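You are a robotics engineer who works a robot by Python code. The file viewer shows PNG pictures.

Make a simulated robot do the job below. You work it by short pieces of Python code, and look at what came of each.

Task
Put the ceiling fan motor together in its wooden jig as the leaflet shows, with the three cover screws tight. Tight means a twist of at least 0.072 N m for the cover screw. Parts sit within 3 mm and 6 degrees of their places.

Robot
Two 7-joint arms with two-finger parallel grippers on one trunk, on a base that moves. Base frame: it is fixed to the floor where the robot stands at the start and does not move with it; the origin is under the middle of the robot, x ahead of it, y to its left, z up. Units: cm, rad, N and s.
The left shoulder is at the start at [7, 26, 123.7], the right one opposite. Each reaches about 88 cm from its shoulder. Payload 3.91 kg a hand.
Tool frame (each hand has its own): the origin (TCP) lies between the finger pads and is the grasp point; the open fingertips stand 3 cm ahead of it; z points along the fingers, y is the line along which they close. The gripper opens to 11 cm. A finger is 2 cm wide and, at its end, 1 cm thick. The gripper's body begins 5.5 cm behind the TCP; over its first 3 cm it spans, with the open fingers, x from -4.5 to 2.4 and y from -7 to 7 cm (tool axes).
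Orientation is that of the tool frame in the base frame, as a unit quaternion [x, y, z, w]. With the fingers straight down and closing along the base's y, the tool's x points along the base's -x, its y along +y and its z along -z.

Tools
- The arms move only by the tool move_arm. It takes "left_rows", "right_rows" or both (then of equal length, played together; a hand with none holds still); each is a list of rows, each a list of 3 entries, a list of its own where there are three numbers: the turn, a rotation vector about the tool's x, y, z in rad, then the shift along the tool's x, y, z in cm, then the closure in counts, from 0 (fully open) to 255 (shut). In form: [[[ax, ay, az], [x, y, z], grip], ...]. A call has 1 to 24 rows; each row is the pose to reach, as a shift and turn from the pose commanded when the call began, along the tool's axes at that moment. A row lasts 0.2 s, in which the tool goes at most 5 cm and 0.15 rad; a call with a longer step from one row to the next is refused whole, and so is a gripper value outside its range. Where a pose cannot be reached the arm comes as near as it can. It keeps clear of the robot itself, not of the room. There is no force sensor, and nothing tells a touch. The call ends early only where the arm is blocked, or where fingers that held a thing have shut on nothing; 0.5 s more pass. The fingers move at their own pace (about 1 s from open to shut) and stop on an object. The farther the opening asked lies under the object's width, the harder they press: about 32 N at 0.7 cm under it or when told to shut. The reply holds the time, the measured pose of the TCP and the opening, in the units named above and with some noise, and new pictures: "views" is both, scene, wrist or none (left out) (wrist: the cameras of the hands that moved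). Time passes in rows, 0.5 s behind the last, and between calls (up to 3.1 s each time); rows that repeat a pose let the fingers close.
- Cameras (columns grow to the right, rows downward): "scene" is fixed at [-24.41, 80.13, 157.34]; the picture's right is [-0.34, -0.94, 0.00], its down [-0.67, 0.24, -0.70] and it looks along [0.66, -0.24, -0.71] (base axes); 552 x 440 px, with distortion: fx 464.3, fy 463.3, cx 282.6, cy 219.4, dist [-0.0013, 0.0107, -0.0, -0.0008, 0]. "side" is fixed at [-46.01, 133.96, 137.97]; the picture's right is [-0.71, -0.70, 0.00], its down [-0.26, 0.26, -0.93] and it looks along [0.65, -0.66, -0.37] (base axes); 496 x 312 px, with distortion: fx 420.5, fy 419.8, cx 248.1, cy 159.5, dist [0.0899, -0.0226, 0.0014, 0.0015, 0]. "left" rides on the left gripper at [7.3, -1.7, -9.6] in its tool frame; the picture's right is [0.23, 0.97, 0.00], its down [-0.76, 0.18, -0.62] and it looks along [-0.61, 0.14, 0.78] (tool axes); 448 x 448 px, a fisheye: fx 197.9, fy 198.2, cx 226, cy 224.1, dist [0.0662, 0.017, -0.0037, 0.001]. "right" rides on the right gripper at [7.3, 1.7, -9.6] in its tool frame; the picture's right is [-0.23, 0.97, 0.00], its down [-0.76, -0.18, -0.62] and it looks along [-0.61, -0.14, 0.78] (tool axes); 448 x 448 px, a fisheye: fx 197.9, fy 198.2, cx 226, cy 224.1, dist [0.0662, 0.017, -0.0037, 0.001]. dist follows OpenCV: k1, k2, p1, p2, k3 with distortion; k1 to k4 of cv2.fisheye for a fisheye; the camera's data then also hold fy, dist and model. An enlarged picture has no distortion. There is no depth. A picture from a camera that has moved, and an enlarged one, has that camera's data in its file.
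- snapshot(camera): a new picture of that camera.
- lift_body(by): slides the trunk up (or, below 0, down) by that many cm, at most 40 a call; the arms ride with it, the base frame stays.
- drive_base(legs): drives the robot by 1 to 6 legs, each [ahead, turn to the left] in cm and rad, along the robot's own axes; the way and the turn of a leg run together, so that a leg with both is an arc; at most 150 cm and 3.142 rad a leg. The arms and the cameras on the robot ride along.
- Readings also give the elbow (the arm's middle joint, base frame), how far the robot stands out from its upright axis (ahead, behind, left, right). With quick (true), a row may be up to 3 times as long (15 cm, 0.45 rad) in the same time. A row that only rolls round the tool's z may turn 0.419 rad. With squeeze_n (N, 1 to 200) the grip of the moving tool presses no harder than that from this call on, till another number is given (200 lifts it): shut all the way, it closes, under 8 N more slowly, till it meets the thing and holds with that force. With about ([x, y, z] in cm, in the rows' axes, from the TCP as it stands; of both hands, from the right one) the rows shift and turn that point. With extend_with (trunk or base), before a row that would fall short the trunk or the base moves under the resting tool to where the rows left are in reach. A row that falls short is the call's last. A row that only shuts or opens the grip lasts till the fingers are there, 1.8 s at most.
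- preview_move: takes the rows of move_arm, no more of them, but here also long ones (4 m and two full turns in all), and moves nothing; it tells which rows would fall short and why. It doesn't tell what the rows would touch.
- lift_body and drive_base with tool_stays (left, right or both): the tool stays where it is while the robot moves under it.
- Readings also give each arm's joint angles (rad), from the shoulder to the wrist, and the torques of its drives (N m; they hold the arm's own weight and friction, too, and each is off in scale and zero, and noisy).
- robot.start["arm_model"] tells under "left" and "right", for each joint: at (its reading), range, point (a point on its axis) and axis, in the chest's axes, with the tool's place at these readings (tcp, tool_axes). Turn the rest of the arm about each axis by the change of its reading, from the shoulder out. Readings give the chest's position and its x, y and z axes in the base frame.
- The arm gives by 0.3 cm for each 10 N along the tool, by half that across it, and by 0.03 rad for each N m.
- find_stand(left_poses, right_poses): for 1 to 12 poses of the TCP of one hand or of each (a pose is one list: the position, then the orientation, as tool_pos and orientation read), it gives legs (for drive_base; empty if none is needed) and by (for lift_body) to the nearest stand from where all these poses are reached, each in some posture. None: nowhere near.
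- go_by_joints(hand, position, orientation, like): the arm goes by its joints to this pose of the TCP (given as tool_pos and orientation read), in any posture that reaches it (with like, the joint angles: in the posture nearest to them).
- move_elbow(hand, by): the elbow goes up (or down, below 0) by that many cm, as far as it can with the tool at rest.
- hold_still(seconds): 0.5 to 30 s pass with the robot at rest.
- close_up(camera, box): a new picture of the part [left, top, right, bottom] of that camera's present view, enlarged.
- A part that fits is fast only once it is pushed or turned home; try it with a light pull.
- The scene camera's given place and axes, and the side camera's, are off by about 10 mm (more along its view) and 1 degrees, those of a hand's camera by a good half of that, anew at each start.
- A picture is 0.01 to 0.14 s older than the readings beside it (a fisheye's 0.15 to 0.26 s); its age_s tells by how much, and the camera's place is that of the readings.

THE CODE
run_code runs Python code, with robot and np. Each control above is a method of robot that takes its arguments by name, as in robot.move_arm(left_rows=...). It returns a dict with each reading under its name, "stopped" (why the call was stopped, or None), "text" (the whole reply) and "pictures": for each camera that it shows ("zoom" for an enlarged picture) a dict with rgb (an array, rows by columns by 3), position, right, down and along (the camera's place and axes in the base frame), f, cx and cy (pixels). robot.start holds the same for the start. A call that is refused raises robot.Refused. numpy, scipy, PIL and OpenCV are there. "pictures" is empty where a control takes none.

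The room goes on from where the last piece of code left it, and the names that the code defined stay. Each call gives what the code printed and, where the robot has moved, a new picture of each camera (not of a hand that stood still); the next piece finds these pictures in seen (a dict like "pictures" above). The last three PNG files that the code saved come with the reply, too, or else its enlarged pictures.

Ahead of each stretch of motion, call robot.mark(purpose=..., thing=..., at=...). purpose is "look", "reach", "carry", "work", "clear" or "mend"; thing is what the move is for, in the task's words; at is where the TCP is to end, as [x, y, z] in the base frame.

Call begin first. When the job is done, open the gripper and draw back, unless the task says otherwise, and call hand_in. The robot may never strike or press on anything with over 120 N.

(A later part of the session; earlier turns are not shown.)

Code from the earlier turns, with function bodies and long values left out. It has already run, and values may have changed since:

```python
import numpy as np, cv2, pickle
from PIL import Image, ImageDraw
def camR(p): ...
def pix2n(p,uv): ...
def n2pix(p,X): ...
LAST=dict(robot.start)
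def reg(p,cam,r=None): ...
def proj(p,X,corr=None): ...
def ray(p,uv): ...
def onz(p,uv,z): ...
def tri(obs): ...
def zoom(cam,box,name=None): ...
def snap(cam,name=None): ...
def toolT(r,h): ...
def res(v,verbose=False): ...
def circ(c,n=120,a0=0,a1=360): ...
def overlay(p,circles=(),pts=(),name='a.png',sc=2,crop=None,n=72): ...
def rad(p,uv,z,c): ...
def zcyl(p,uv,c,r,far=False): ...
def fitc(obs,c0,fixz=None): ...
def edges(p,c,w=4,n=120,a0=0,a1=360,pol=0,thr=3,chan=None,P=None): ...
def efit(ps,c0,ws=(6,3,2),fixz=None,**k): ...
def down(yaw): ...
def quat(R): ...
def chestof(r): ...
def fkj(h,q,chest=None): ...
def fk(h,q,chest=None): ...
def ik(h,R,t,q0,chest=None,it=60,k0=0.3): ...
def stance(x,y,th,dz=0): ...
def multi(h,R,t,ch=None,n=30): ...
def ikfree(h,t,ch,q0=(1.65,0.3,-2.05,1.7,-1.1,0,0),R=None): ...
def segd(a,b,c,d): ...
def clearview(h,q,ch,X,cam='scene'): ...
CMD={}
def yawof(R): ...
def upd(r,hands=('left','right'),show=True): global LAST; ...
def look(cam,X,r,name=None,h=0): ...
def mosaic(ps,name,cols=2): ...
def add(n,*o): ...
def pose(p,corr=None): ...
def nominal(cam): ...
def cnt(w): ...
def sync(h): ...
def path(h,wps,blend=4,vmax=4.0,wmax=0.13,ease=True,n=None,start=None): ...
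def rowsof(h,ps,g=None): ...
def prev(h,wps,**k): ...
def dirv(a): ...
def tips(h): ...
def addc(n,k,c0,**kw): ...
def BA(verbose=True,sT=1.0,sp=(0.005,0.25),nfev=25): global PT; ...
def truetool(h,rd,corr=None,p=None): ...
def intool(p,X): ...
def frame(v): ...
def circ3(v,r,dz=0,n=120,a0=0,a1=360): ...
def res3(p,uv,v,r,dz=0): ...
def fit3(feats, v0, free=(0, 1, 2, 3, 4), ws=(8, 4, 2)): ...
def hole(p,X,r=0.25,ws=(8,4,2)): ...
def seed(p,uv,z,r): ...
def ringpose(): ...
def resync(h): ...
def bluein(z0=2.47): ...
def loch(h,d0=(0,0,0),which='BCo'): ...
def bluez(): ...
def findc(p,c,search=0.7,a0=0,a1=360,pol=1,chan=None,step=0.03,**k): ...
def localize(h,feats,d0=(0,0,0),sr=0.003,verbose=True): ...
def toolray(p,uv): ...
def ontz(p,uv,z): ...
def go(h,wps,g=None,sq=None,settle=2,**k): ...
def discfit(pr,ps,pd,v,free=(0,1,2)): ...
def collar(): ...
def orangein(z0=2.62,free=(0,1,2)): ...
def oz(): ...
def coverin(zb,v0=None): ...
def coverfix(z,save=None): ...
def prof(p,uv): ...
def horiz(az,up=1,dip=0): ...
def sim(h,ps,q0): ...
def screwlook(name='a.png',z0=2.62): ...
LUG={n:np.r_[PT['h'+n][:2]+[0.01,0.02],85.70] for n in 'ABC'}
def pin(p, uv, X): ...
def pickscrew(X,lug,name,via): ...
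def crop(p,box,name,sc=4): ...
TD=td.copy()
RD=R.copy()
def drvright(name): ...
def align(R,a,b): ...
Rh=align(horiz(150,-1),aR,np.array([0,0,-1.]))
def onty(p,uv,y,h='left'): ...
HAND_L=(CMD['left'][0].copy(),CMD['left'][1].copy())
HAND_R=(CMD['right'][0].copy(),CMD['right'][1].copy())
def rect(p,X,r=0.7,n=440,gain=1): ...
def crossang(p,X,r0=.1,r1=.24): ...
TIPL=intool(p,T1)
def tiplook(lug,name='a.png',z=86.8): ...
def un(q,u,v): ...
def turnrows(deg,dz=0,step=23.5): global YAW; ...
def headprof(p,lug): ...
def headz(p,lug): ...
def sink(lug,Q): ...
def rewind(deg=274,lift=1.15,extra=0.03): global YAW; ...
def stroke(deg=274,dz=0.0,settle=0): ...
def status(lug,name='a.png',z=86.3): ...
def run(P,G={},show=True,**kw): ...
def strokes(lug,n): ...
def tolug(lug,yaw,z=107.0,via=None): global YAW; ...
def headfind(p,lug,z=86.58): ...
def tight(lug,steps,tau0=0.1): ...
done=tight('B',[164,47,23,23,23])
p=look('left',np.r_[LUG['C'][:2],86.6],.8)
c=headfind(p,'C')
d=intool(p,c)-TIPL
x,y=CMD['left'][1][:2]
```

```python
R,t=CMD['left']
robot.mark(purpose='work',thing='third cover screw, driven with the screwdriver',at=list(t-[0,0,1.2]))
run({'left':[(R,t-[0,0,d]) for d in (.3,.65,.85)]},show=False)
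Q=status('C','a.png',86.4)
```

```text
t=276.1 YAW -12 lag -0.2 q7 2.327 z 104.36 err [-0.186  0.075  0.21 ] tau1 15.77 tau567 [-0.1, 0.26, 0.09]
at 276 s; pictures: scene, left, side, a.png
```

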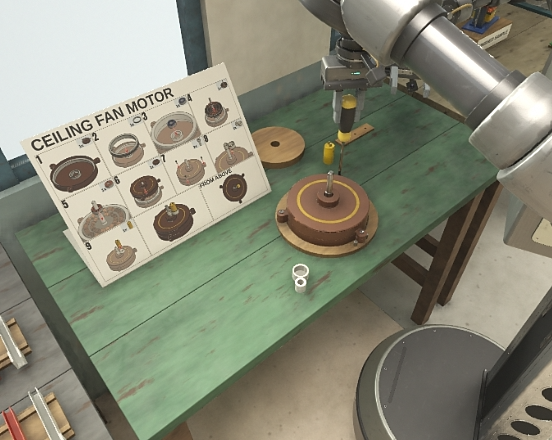

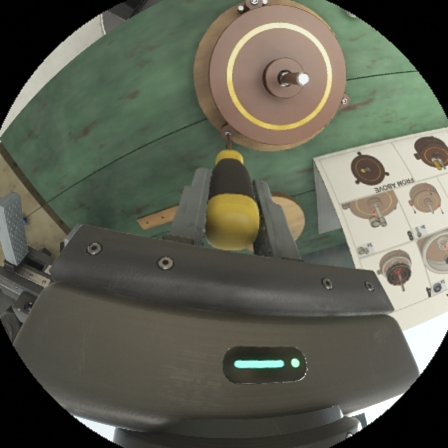

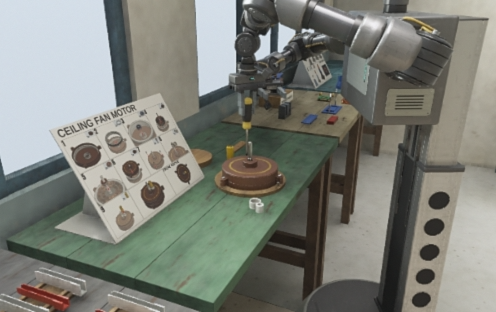

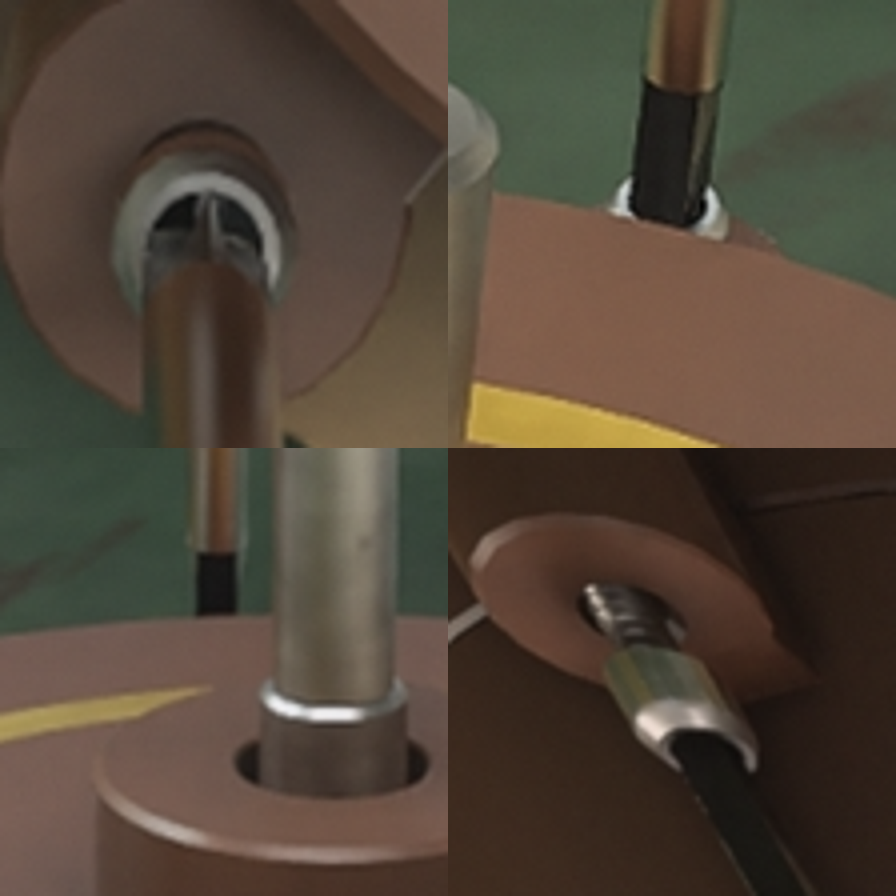

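```python
XC=np.r_[LUG['C'][:2],86.2]
def rtile():
    q=look('right',XC,.3); u,v=np.round(proj(q,XC)[0]).astype(int)
    return {'rgb':np.array(Image.fromarray(q['rgb']).crop((u-56,v-56,u+56,v+56)).resize((448,448),Image.BICUBIC))}
RT=[rtile()]
stroke(285); Q=status('C','a.png',86.2); RT.append(rtile())
Q=strokes('C',1); RT.append(rtile())
mosaic(RT,'c.png')
```

```text
t=279.2 YAW -297 lag -0.1 q7 -2.47 z 104.36 err [-0.016  0.085  0.21 ] tau1 15.88 tau567 [0.56, 0.32, 0.07] 
t=285.6 YAW -297 lag -0.6 q7 -2.499 z 104.3 err [-0.116 -0.025  0.21 ] tau1 14.69 tau567 [0.57, 0.32, 0.09]
at 286 s; pictures: scene, left, side, a.png, b.png, c.png
```

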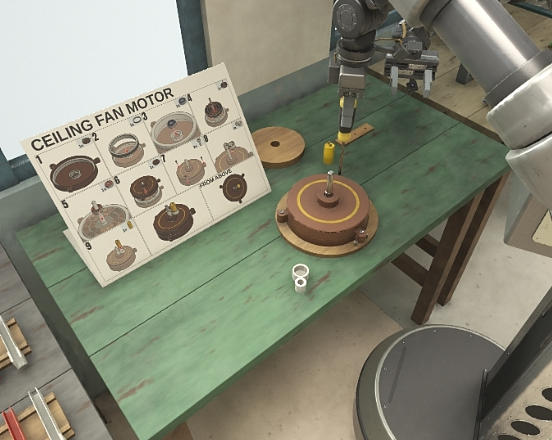

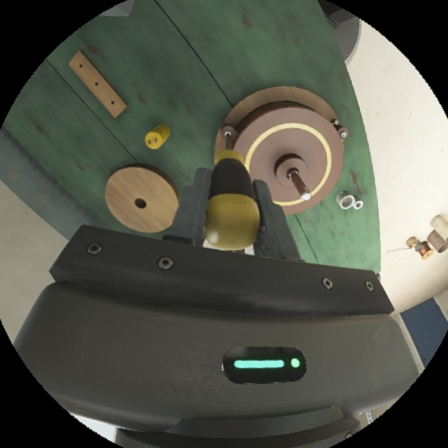

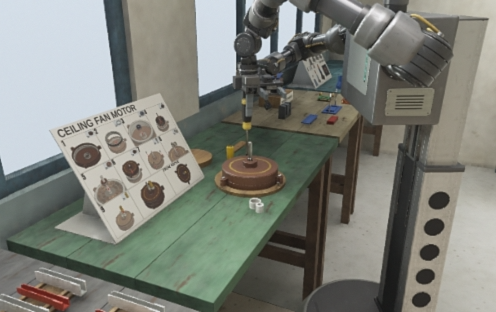

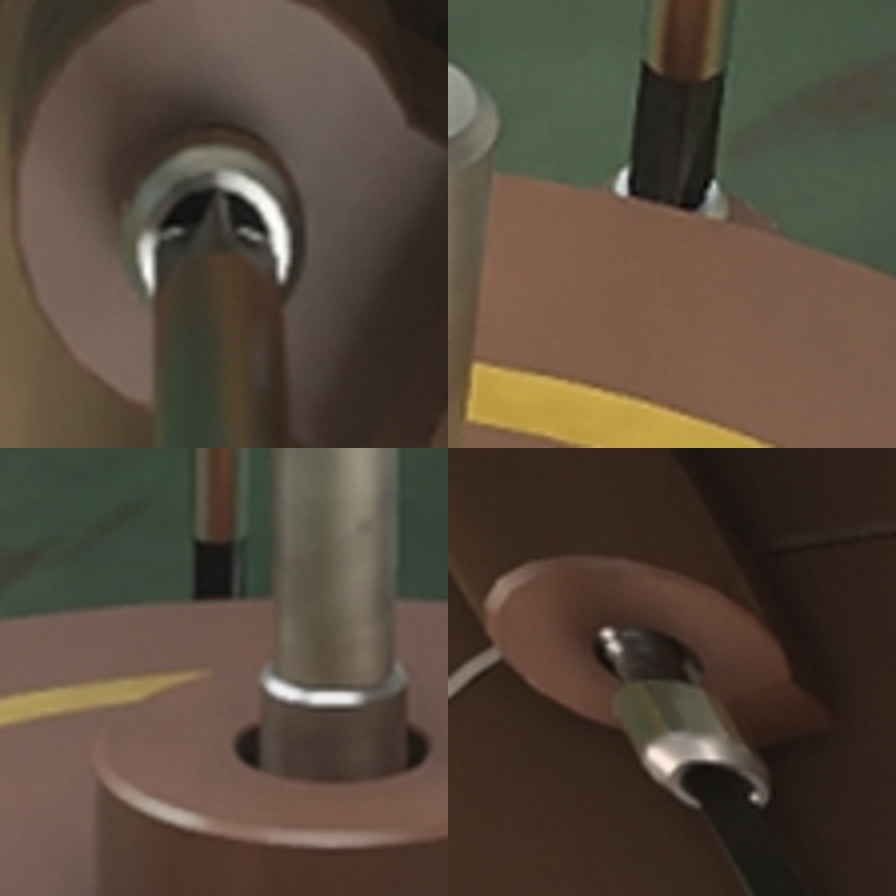

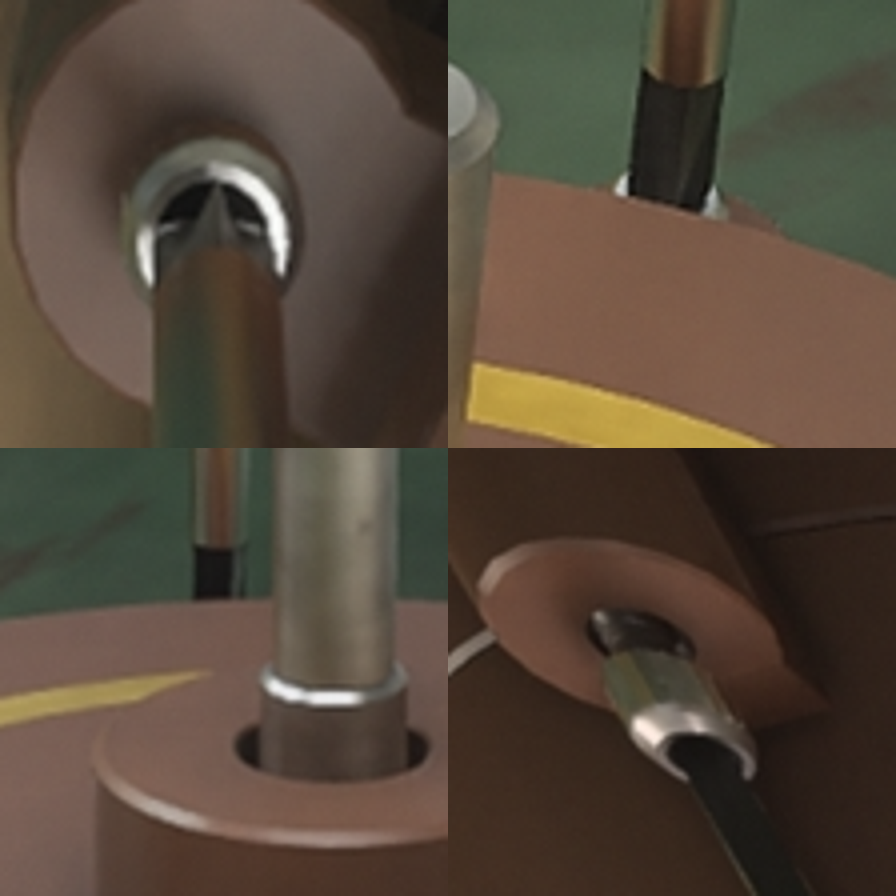

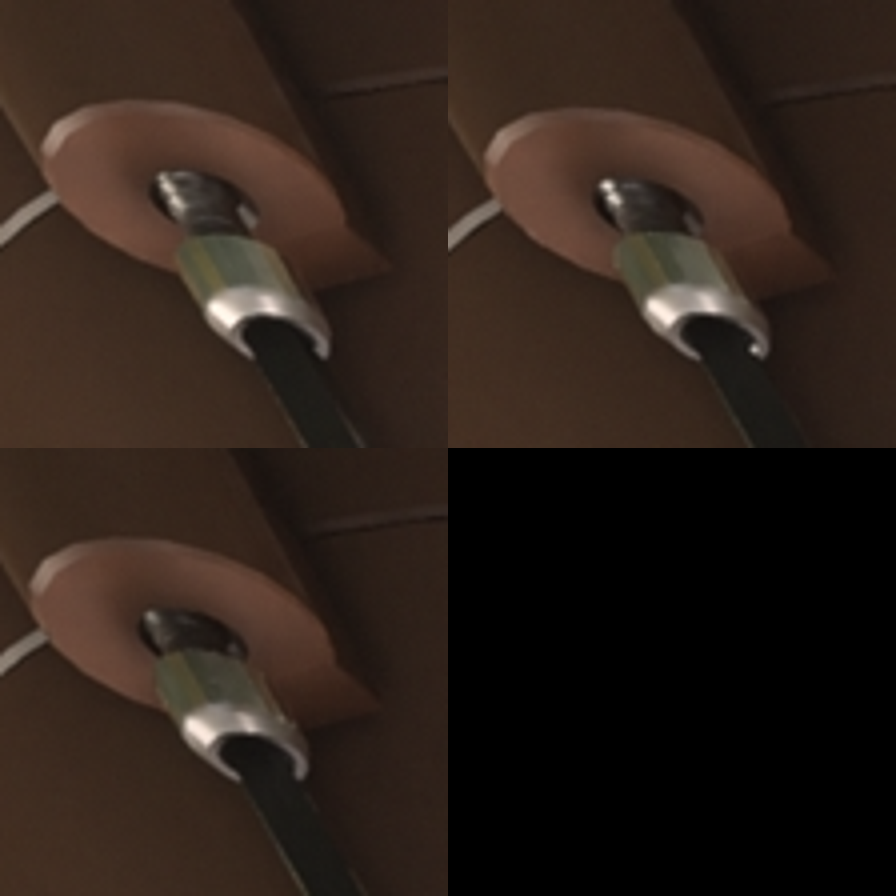

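```python
for i in range(3):
    Q=strokes('C',1); RT.append(rtile())
    if LAST['left_joint torques'][6]<-0.1: print('torque rose'); break
mosaic(RT[-4:],'c.png')
```

```text
t=292.0 YAW -297 lag 0.0 q7 -2.47 z 104.11 err [-0.076  0.115  0.08 ] tau1 16.14 tau567 [0.44, 0.33, 0.05] 
t=298.7 YAW -297 lag -0.1 q7 -2.492 z 104.21 err [0.054 0.135 0.24 ] tau1 16.74 tau567 [0.3, 0.02, 0.1] 
t=305.2 YAW -297 lag -0.1 q7 -2.47 z 104.12 err [0.044 0.055 0.21 ] tau1 17.08 tau567 [0.65, 0.42, 0.06]
at 305 s; pictures: scene, side, b.png, c.png
```

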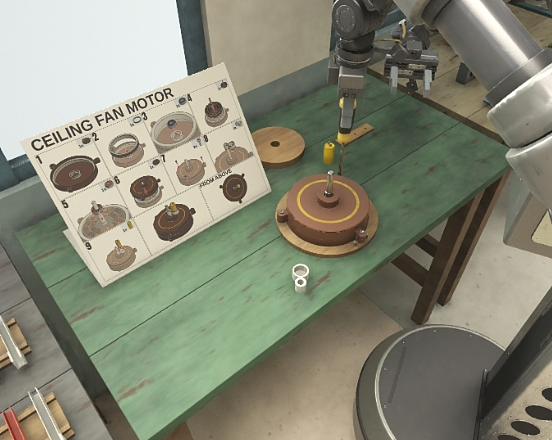

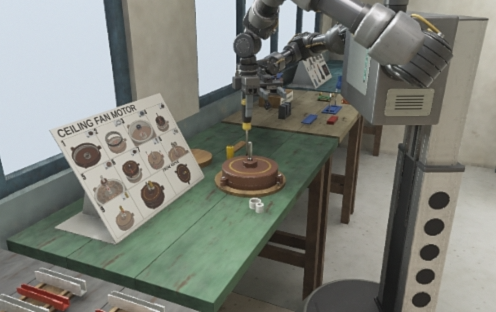

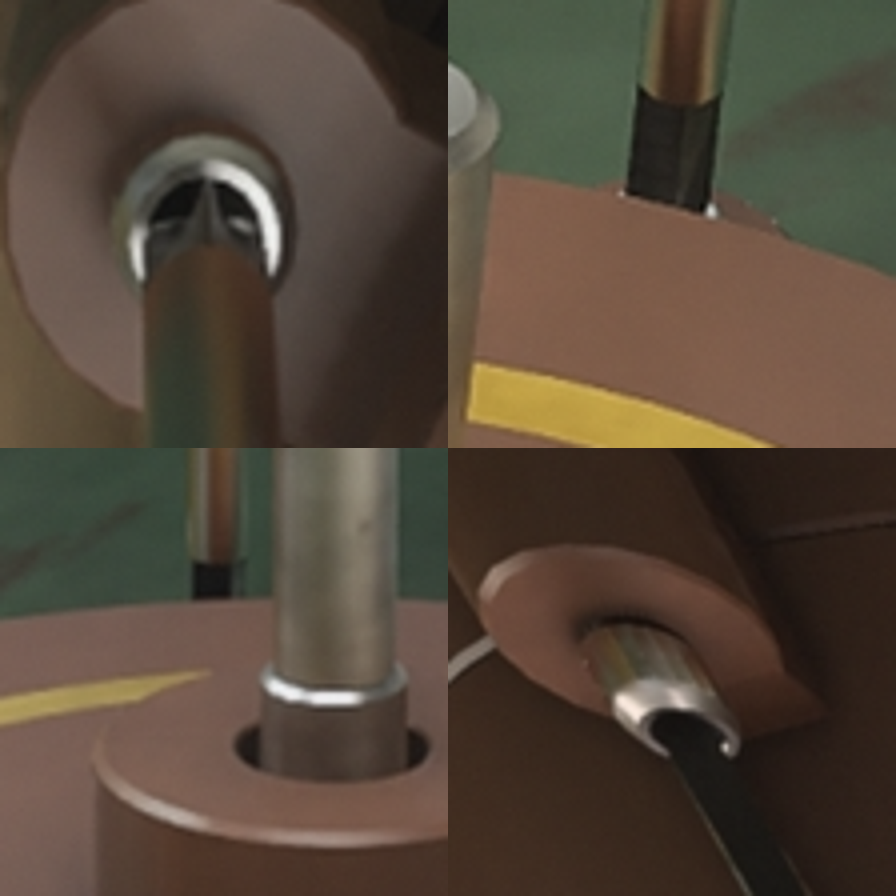

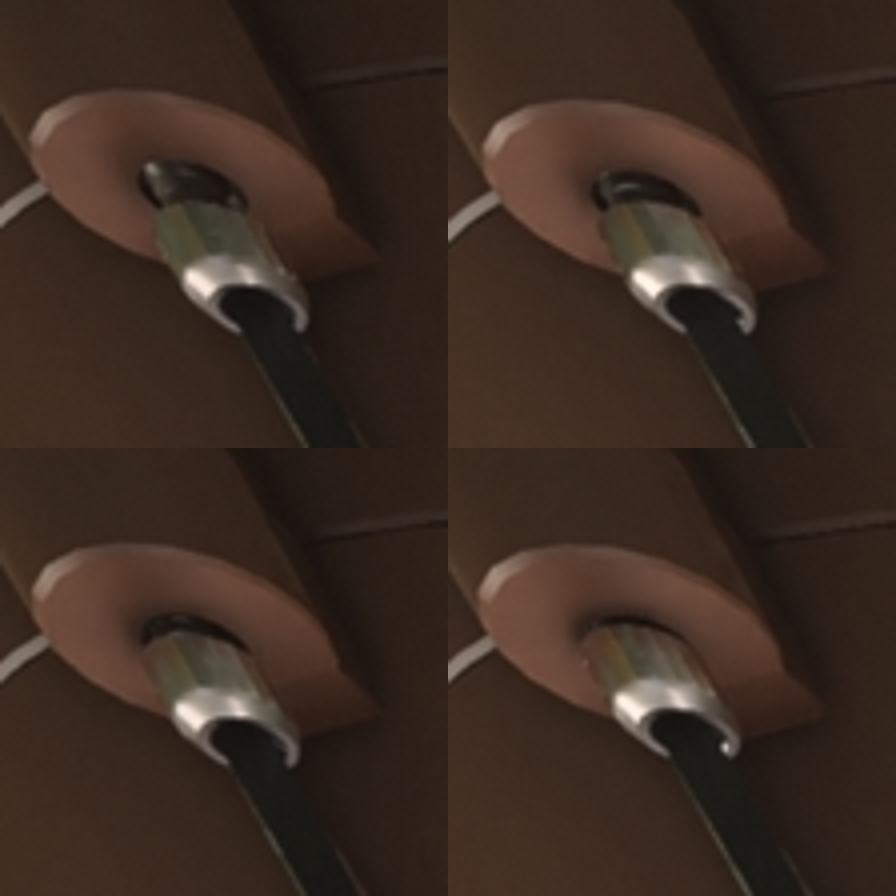

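```python
Q=strokes('C',1); RT.append(rtile())
if LAST['left_joint torques'][6]>-0.1:
    rewind(extra=.3); ok=tight('C',[185,40,23,23]); print(ok); RT.append(rtile())
mosaic(RT[-4:],'c.png')
```

```text
t=311.7 YAW -297 lag 0.2 q7 -2.478 z 104.03 err [0.064 0.025 0.18 ] tau1 16.3 tau567 [0.6, 0.14, 0.08] 
t=317.2 YAW -208 lag 0.6 q7 -0.93 z 104.3 err [-0.016  0.015  0.75 ] tau1 10.66 tau567 [0.97, 0.39, 0.07] 
t=318.0 YAW -248 lag 0.3 q7 -1.63 z 104.16 err [-0.126 -0.015  0.61 ] tau1 14.32 tau567 [0.5, 0.09, 0.09] 
t=318.7 YAW -271 lag 0.4 q7 -2.023 z 104.17 err [-0.086 -0.055  0.62 ] tau1 14.02 tau567 [0.67, 0.11, 0.1] 
t=319.4 YAW -294 lag 0.2 q7 -2.423 z 104.03 err [-0.066  0.095  0.48 ] tau1 14.3 tau567 [0.75, 0.51, 0.06] 
False
at 319 s; pictures: scene, left, side, b.png, c.png
```

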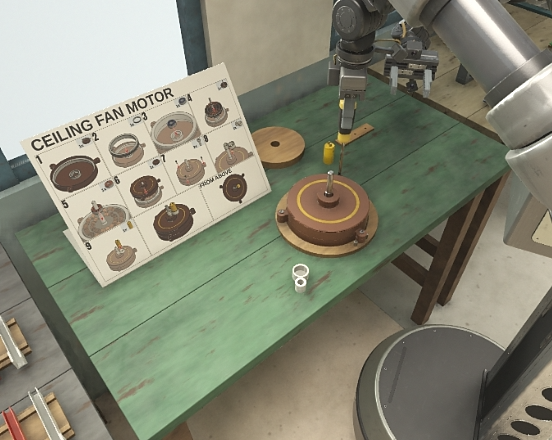

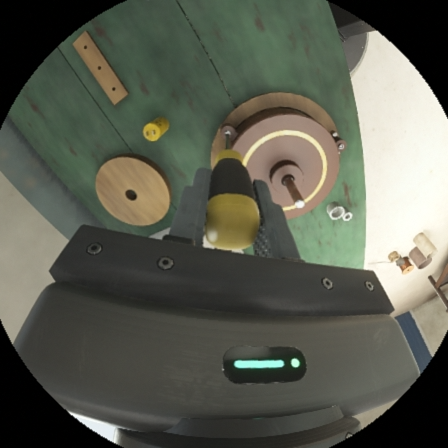

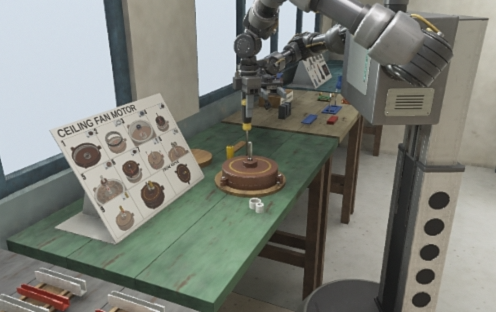

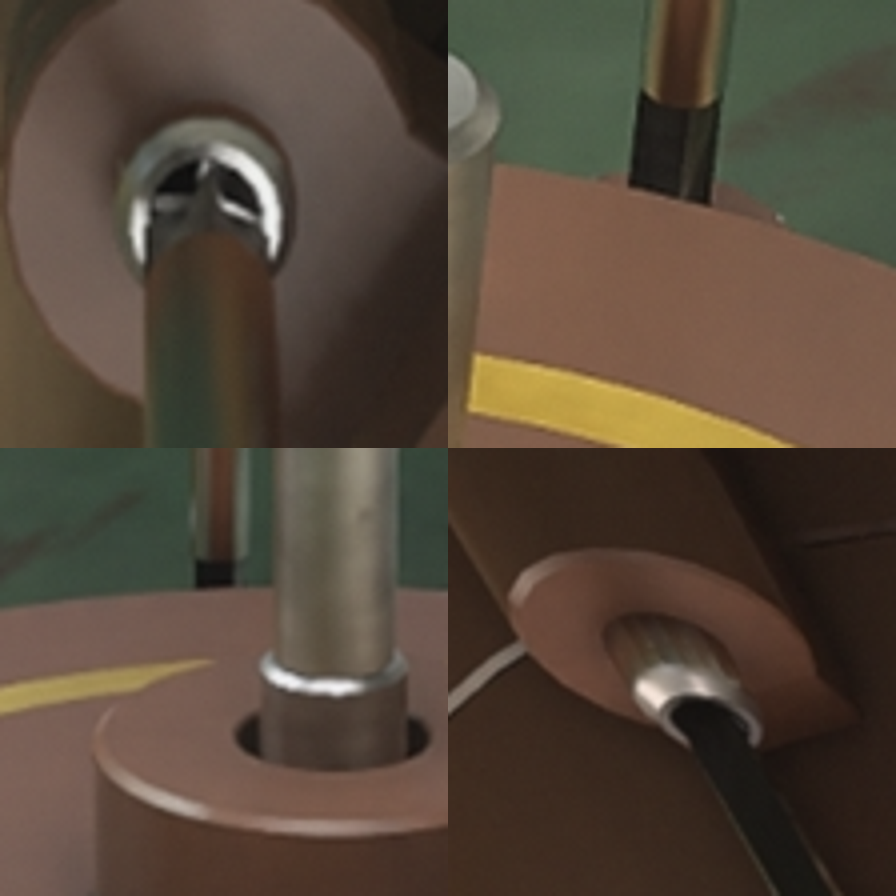

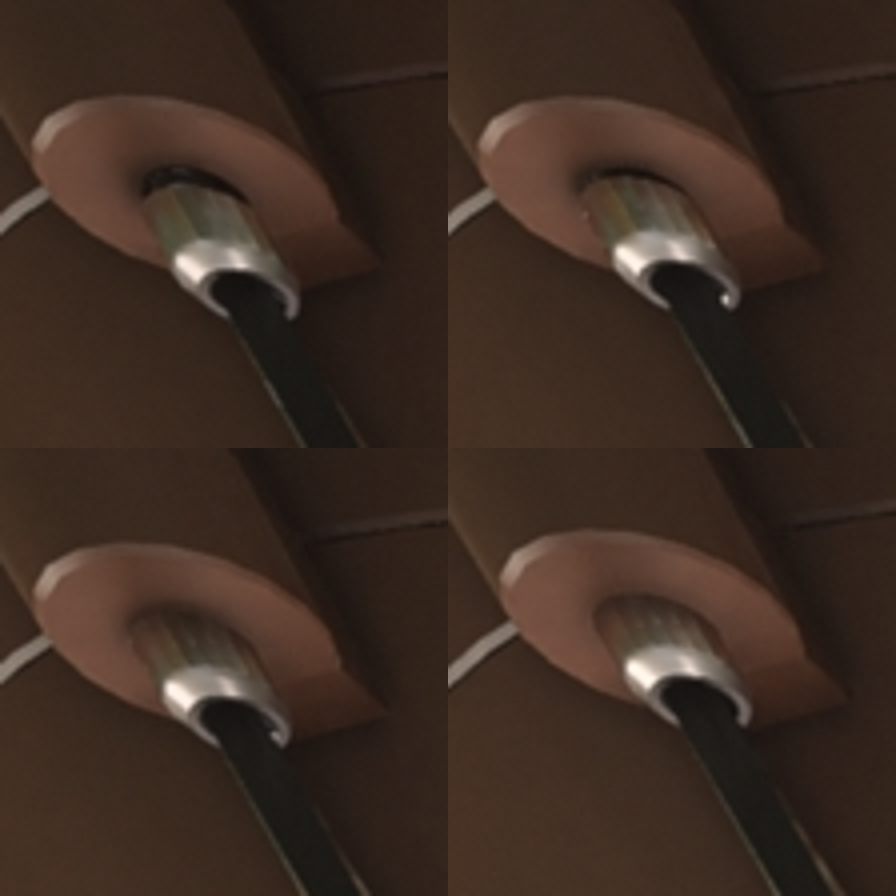

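```python
import cv2
def g(im): return cv2.cvtColor(np.ascontiguousarray(im['rgb']),cv2.COLOR_RGB2GRAY).astype(np.float32)
def match(a,b,box):
    x0,y0,x1,y1=box; T=a[y0:y1,x0:x1]; r=cv2.matchTemplate(b,T,cv2.TM_CCOEFF_NORMED); _,m,_,l=cv2.minMaxLoc(r); return np.array(l)-[x0,y0],round(m,2)
a=g(RT[0])
for im in RT:
    b=g(im); dl,m1=match(a,b,(35,85,200,160)); dh,m2=match(a,b,(200,275,300,335)); print(dl,m1,dh,m2,dh-dl,(dh-dl)@np.array([-.51,-.86]))
q=look('left',np.r_[LUG['C'][:2],86.1],.6); 
X=np.r_[LUG['C'][:2],86.1]
ims=[]
for cam in ('left','right'):
    acc=[]
    q=look(cam,X,.3); u,v=np.round(proj(q,X)[0]).astype(int)
    ims.append(Image.fromarray(q['rgb']).crop((u-36,v-36,u+36,v+36)).resize((720,720),Image.BICUBIC))
W=Image.new('RGB',(1440,720)); W.paste(ims[0],(0,0)); W.paste(ims[1],(720,0)); W.save('a.png')
print(LAST['text'])
```

```text
[0 0] 1.0 [0 0] 1.0 [0 0] 0.0
[-4  8] 0.99 [-9 -2] 0.99 [ -5 -10] 11.15
[-12 -10] 0.99 [-23 -30] 0.98 [-11 -20] 22.81
[-6  0] 0.99 [-24 -30] 0.99 [-18 -30] 34.98
[-9 -5] 0.99 [-33 -46] 0.99 [-24 -41] 47.5
[-11  -3] 0.99 [-41 -55] 0.98 [-30 -52] 60.02
[-8 -5] 0.99 [-44 -66] 0.98 [-36 -61] 70.82
[ 10 -18] 0.99 [-30 -87] 0.98 [-40 -69] 79.74
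clock: 319.4
left_tool_pos: [46.2, 40.49, 104.03]
left_orientation: [-0.546, 0.838, 0.003, 0.003]
left_opening: 2.89
left_joint angles: [2.15, -0.3, -2.121, 1.599, -0.826, 0.527, -2.423]
left_joint torques: [14.3, 3.84, 4.16, -2.56, 0.75, 0.51, 0.06]
left_elbow: [25.68, 49.58, 141.61]
right_tool_pos: [49.03, 24.82, 105.09]
right_orientation: [0.704, -0.191, -0.661, -0.177]
right_opening: 5.52
right_joint angles: [1.007, 1.253, -1.396, 2.11, -0.325, 0.885, 0.937]
right_joint torques: [10.59, 6.72, 9.49, 2.74, 1.57, 0.56, 0.08]
right_elbow: [66.63, -13.91, 116.17]
left joints allow a turn about the tool's z of: [0.524, -5.585]
trunk travel left (down, up): [-74.7, 19.3]
robot x, y, heading: [8.99, 13.68, 0.81]
stands out: [49.9, 28.4, 33.1, 68.2]
chest position: [8.9, 13.85, 123.66]
chest axes: [[0.6893, 0.7245, 0.0001], [-0.7245, 0.6893, -0.0001], [-0.0001, 0.0001, 1.0]]
at 319 s; pictures: a.png
```

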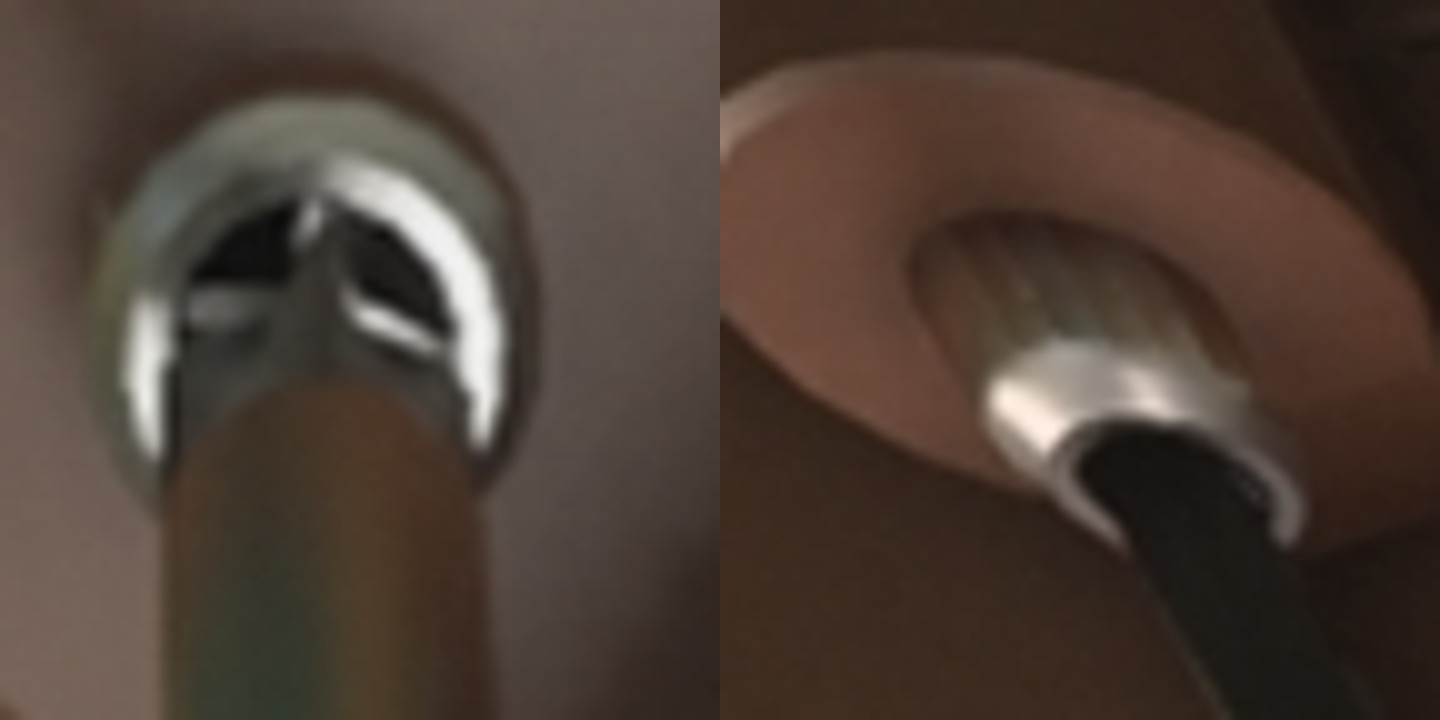

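```python
def big():
    X=np.r_[LUG['C'][:2],86.1]; ims=[]
    for cam in ('left','right'):
        q=look(cam,X,.3); u,v=np.round(proj(q,X)[0]).astype(int)
        ims.append(Image.fromarray(q['rgb']).crop((u-36,v-36,u+36,v+36)).resize((500,500),Image.BICUBIC))
    W=Image.new('RGB',(1000,500)); W.paste(ims[0],(0,0)); W.paste(ims[1],(500,0)); return W
ok=tight('C',[22]); big().save('a.png'); print(ok)
```

```text
t=320.1 YAW -316 lag 0.4 q7 -2.763 z 104.03 err [-0.056  0.055  0.48 ] tau1 13.23 tau567 [0.83, 0.39, -0.07] 
False
at 320 s; pictures: scene, left, side, b.png, a.png
```

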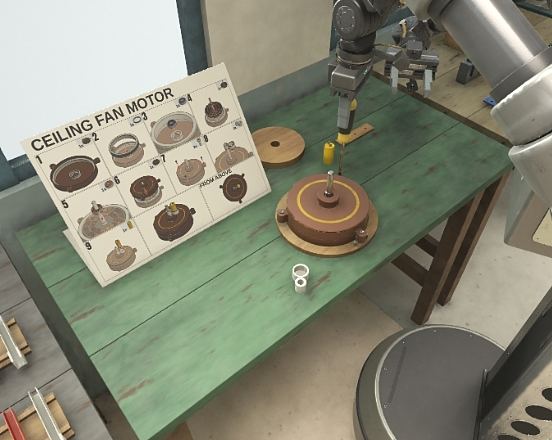

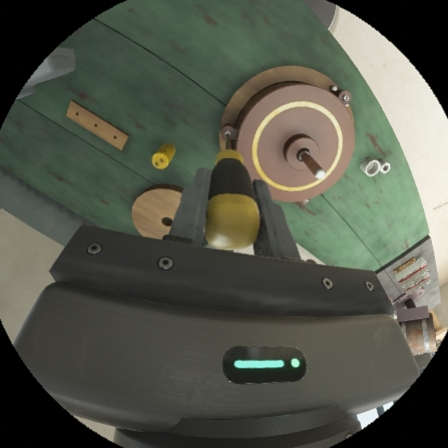

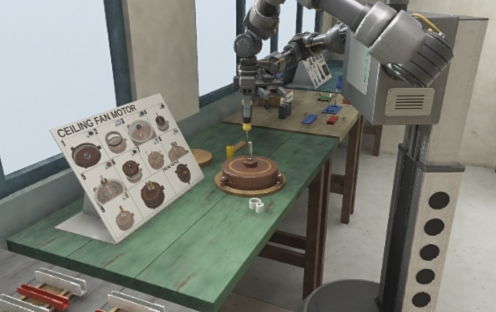

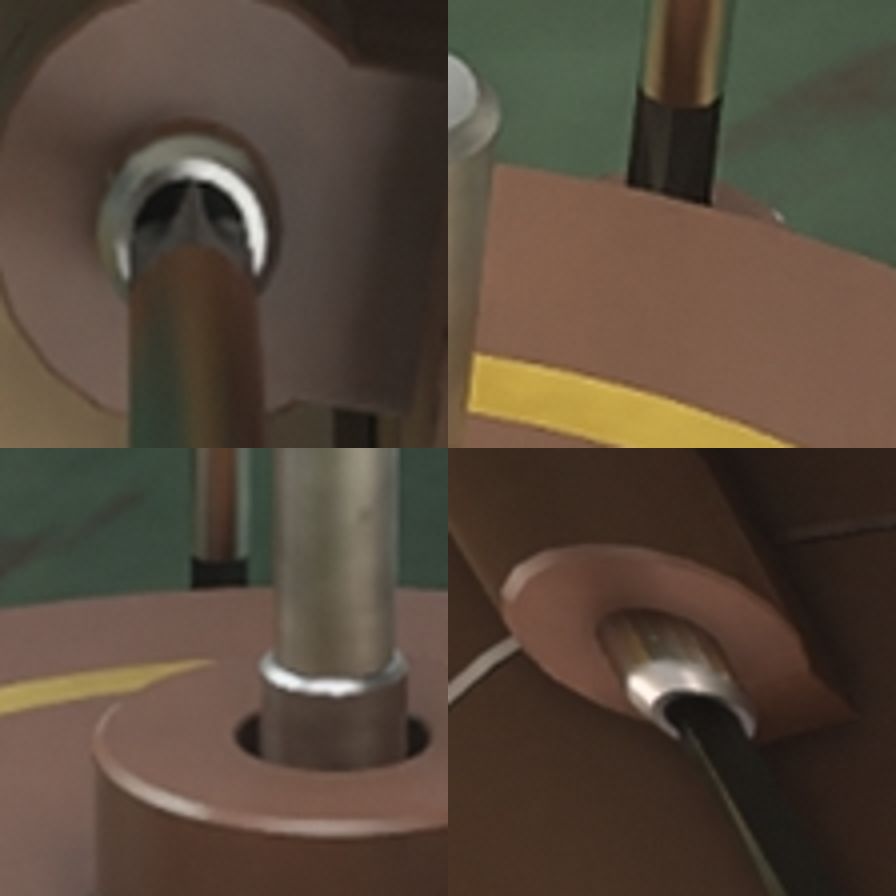

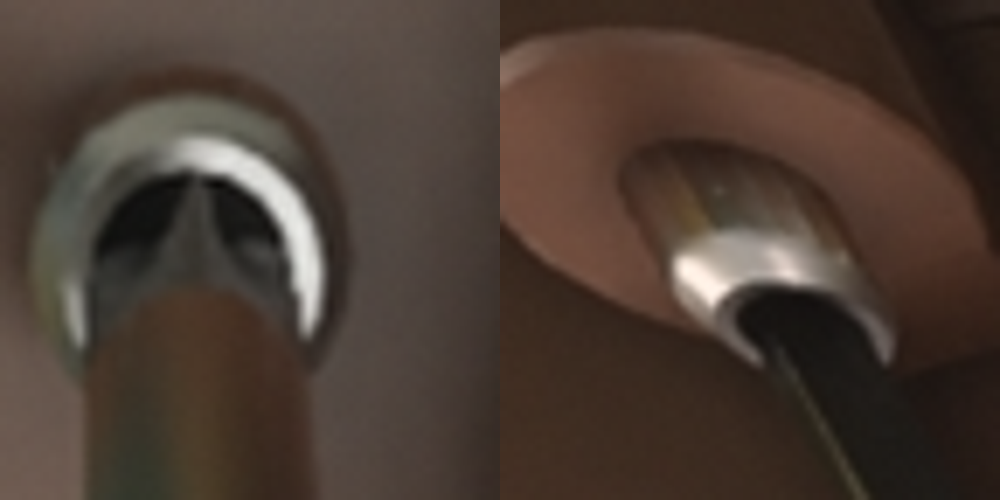

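```python
ok=tight('C',[8]); big().save('a.png'); print(ok)
print([robot.snapshot(camera='side').get('left_joint torques',[None]*7)[6] for i in range(4)])
```

```text
t=320.7 YAW -324 lag 0.4 q7 -2.892 z 103.99 err [-0.066 -0.085  0.44 ] tau1 13.64 tau567 [0.93, 0.07, -0.11] 
True
[None, None, None, None]
at 321 s; pictures: scene, left, side, b.png, a.png
```

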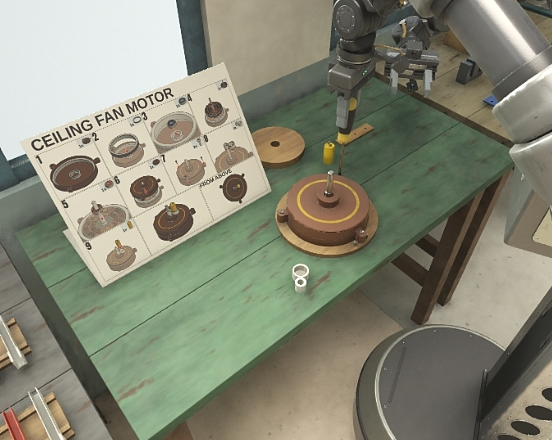

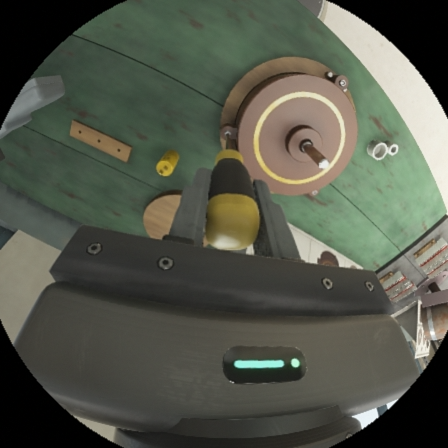

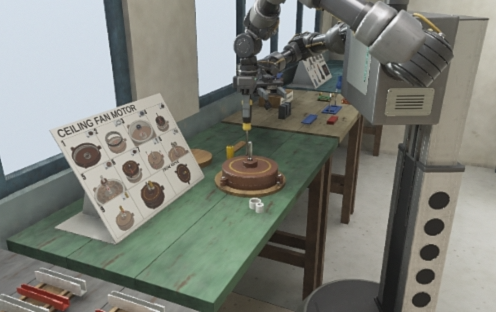

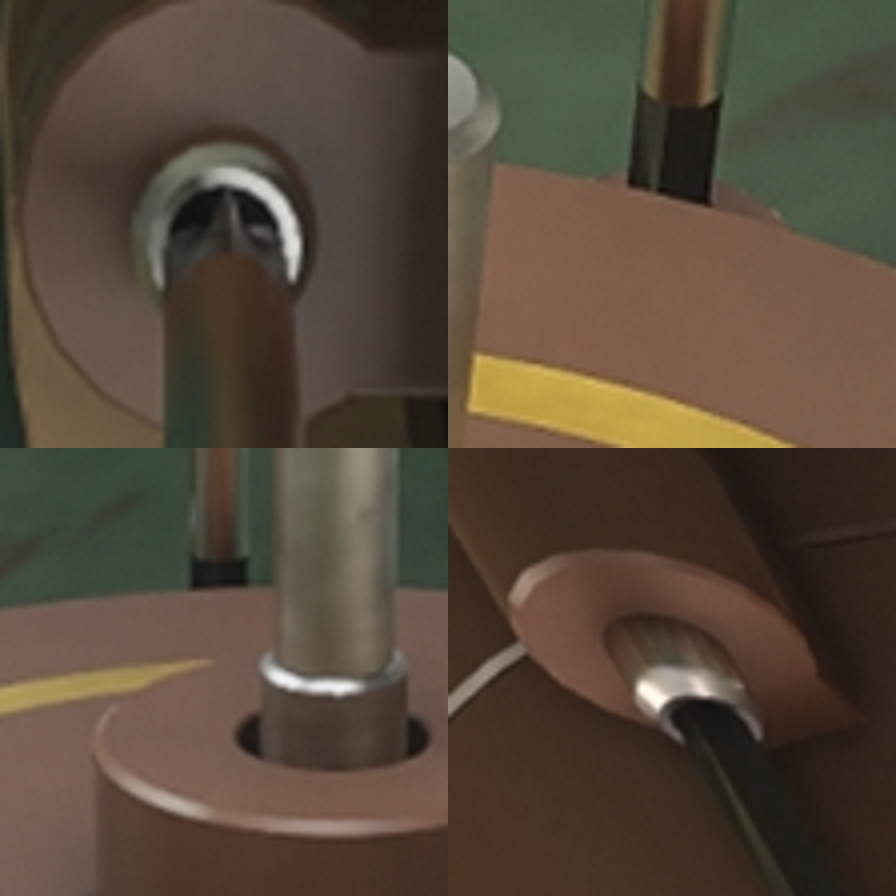

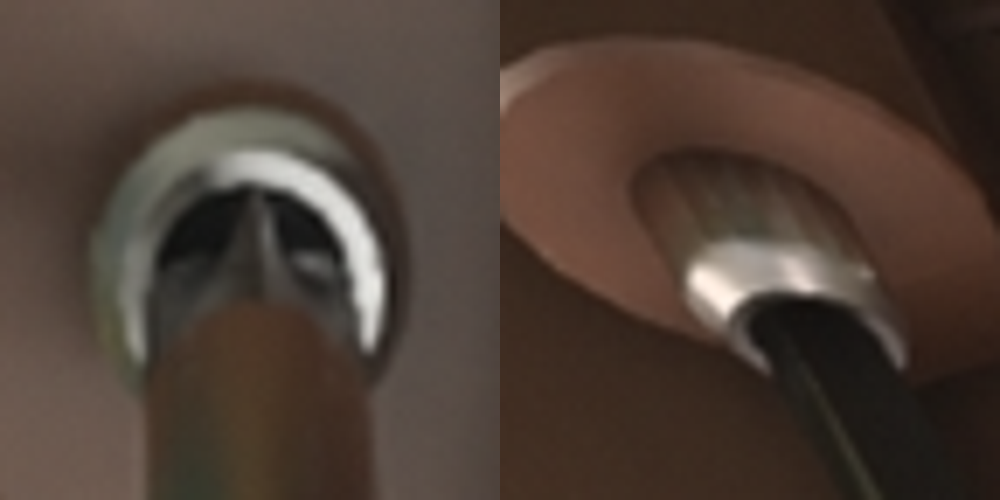

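```python
R,t=CMD['left']
robot.mark(purpose='clear',thing='screwdriver out of the third cover screw',at=list(t+[0,0,3.5]))
run({'left':[(R,t+[0,0,d]) for d in (.8,2.2,3.5)]},show=False)
Q=status('C','a.png',86.1)
print(HAND_L,HAND_R,TD,RD)
```

```text
t=322.0 YAW -324 lag -0.1 q7 -2.908 z 107.0 err [ 0.054  0.015 -0.05 ] tau1 17.12 tau567 [0.05, -0.14, 0.13] 
(array([[ 0.5  ,  0.866,  0.   ],
       [ 0.866, -0.5  ,  0.   ],
       [ 0.   ,  0.   , -1.   ]]), array([ 29.45,  42.85, 109.9 ])) (array([[ 0.052, -0.5  , -0.864],
       [-0.04 , -0.866,  0.499],
       [-0.998,  0.008, -0.064]]), array([ 31.222,  41.852, 104.459])) [80.918 25.563 85.2  ] [[-0.174  0.985  0.   ]
 [ 0.985  0.174  0.   ]
 [ 0.     0.    -1.   ]]
at 322 s; pictures: scene, left, side, a.png
```

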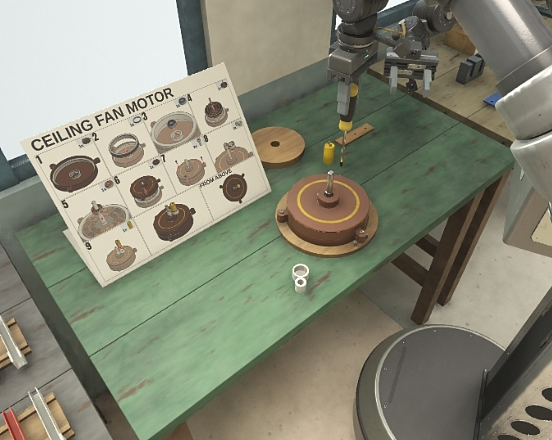

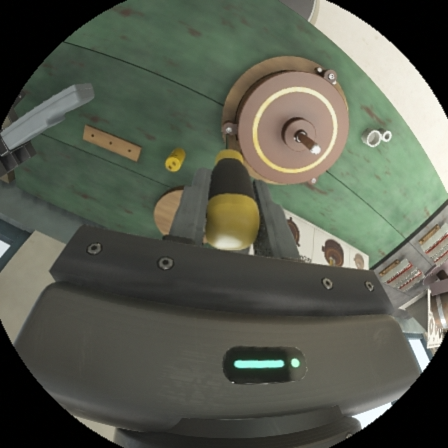

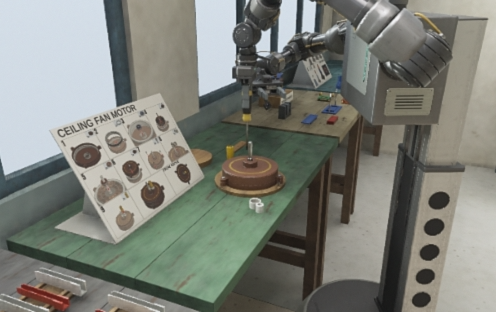

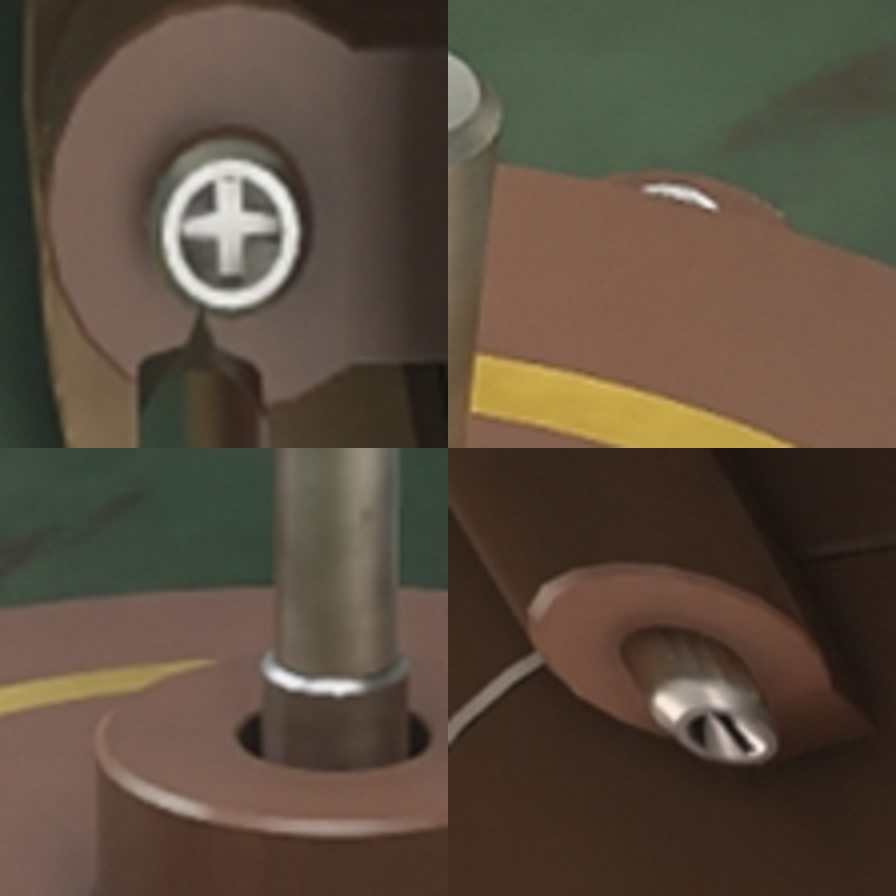

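```python
R,t=CMD['left']; tl=HAND_L[1]; th=HAND_R[1]
pl=path('left',[(down(-222),[*(t[:2]*.4+tl[:2]*.6),109.9]),(down(-120),tl)],wmax=.147,ease=False)
pr=path('right',[(Rh,th-7*Rh[:,2])],vmax=2.6)
print(len(pl),len(pr))
pr=[CMD['right']]*(len(pl)-len(pr))+pr
robot.mark(purpose='carry',thing='screwdriver, back to the right hand',at=list(tl))
run({'left':pl+pl[-1:],'right':pr}); YAW=-120
```

```text
25 8
t=328.0 left pos [ 29.48  42.78 109.87] yaw -120.1 zaxis [ 0.  0. -1.] open 2.89 q [ 2.171  0.126 -1.756  2.255 -1.103  0.393  0.833] tau [15.06  2.87  5.26 -2.92 -0.06 -0.15  0.07] err [ 0.03 -0.07 -0.03] [ 0.     0.    -0.002]
t=328.0 right pos [ 37.52  38.13 104.92] yaw 149.7 zaxis [-0.862  0.503 -0.066] open 5.52 q [ 1.044  0.812 -1.422  2.136 -0.279  0.429  1.063] tau [14.67  3.56  9.79  4.27  2.02  0.4   0.07] err [ 0.248 -0.231  0.009] [ 0.003 -0.003 -0.005]
at 328 s; pictures: scene, right, left, side
```

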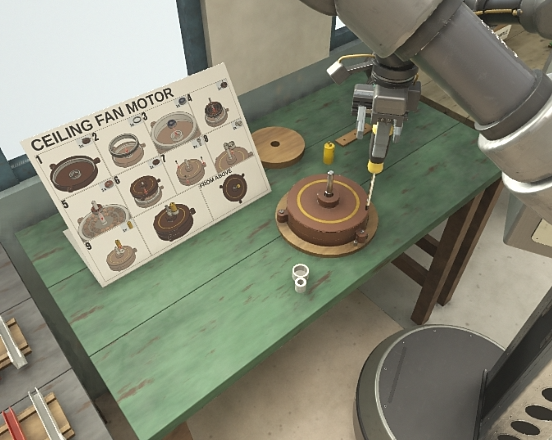

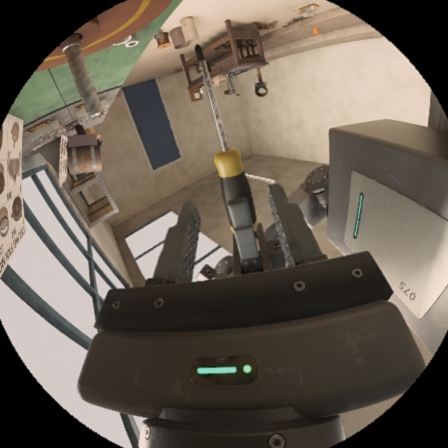

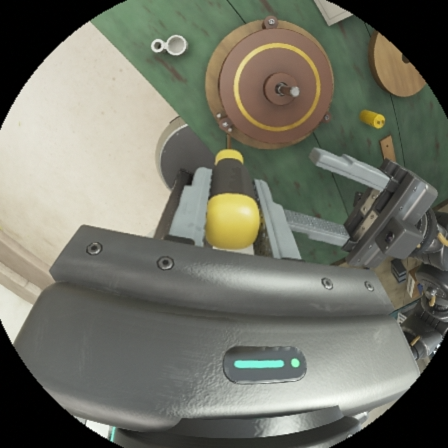

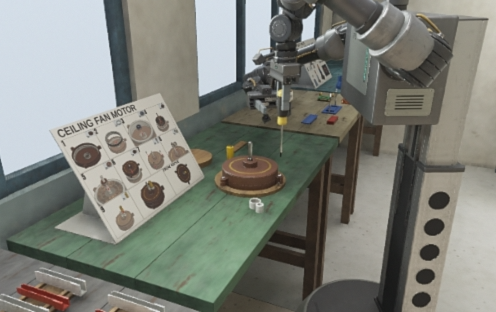

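```python
robot.mark(purpose='reach',thing='screwdriver handle',at=list(th))
go('right',[(Rh,th+[-.1,.1,0])],vmax=2.6,settle=1)
a,b=drvright('a.png')
s1=look('scene',[29.45,42.85,105],6); s2=look('side',[29.45,42.85,105],6); mosaic([s1,s2],'b.png')
```

```text
t=329.4 right pos [ 31.43  41.71 104.52] yaw 149.7 zaxis [-0.861  0.504 -0.064] open 5.52 q [ 1.018  0.634 -1.429  2.135 -0.284  0.25   1.061] tau [15.24  1.87  9.35  4.21  2.    0.48  0.03] err [ 0.308 -0.242  0.061] [ 0.005 -0.002 -0.006]
at 329 s; pictures: scene, right, side, a.png, b.png
```

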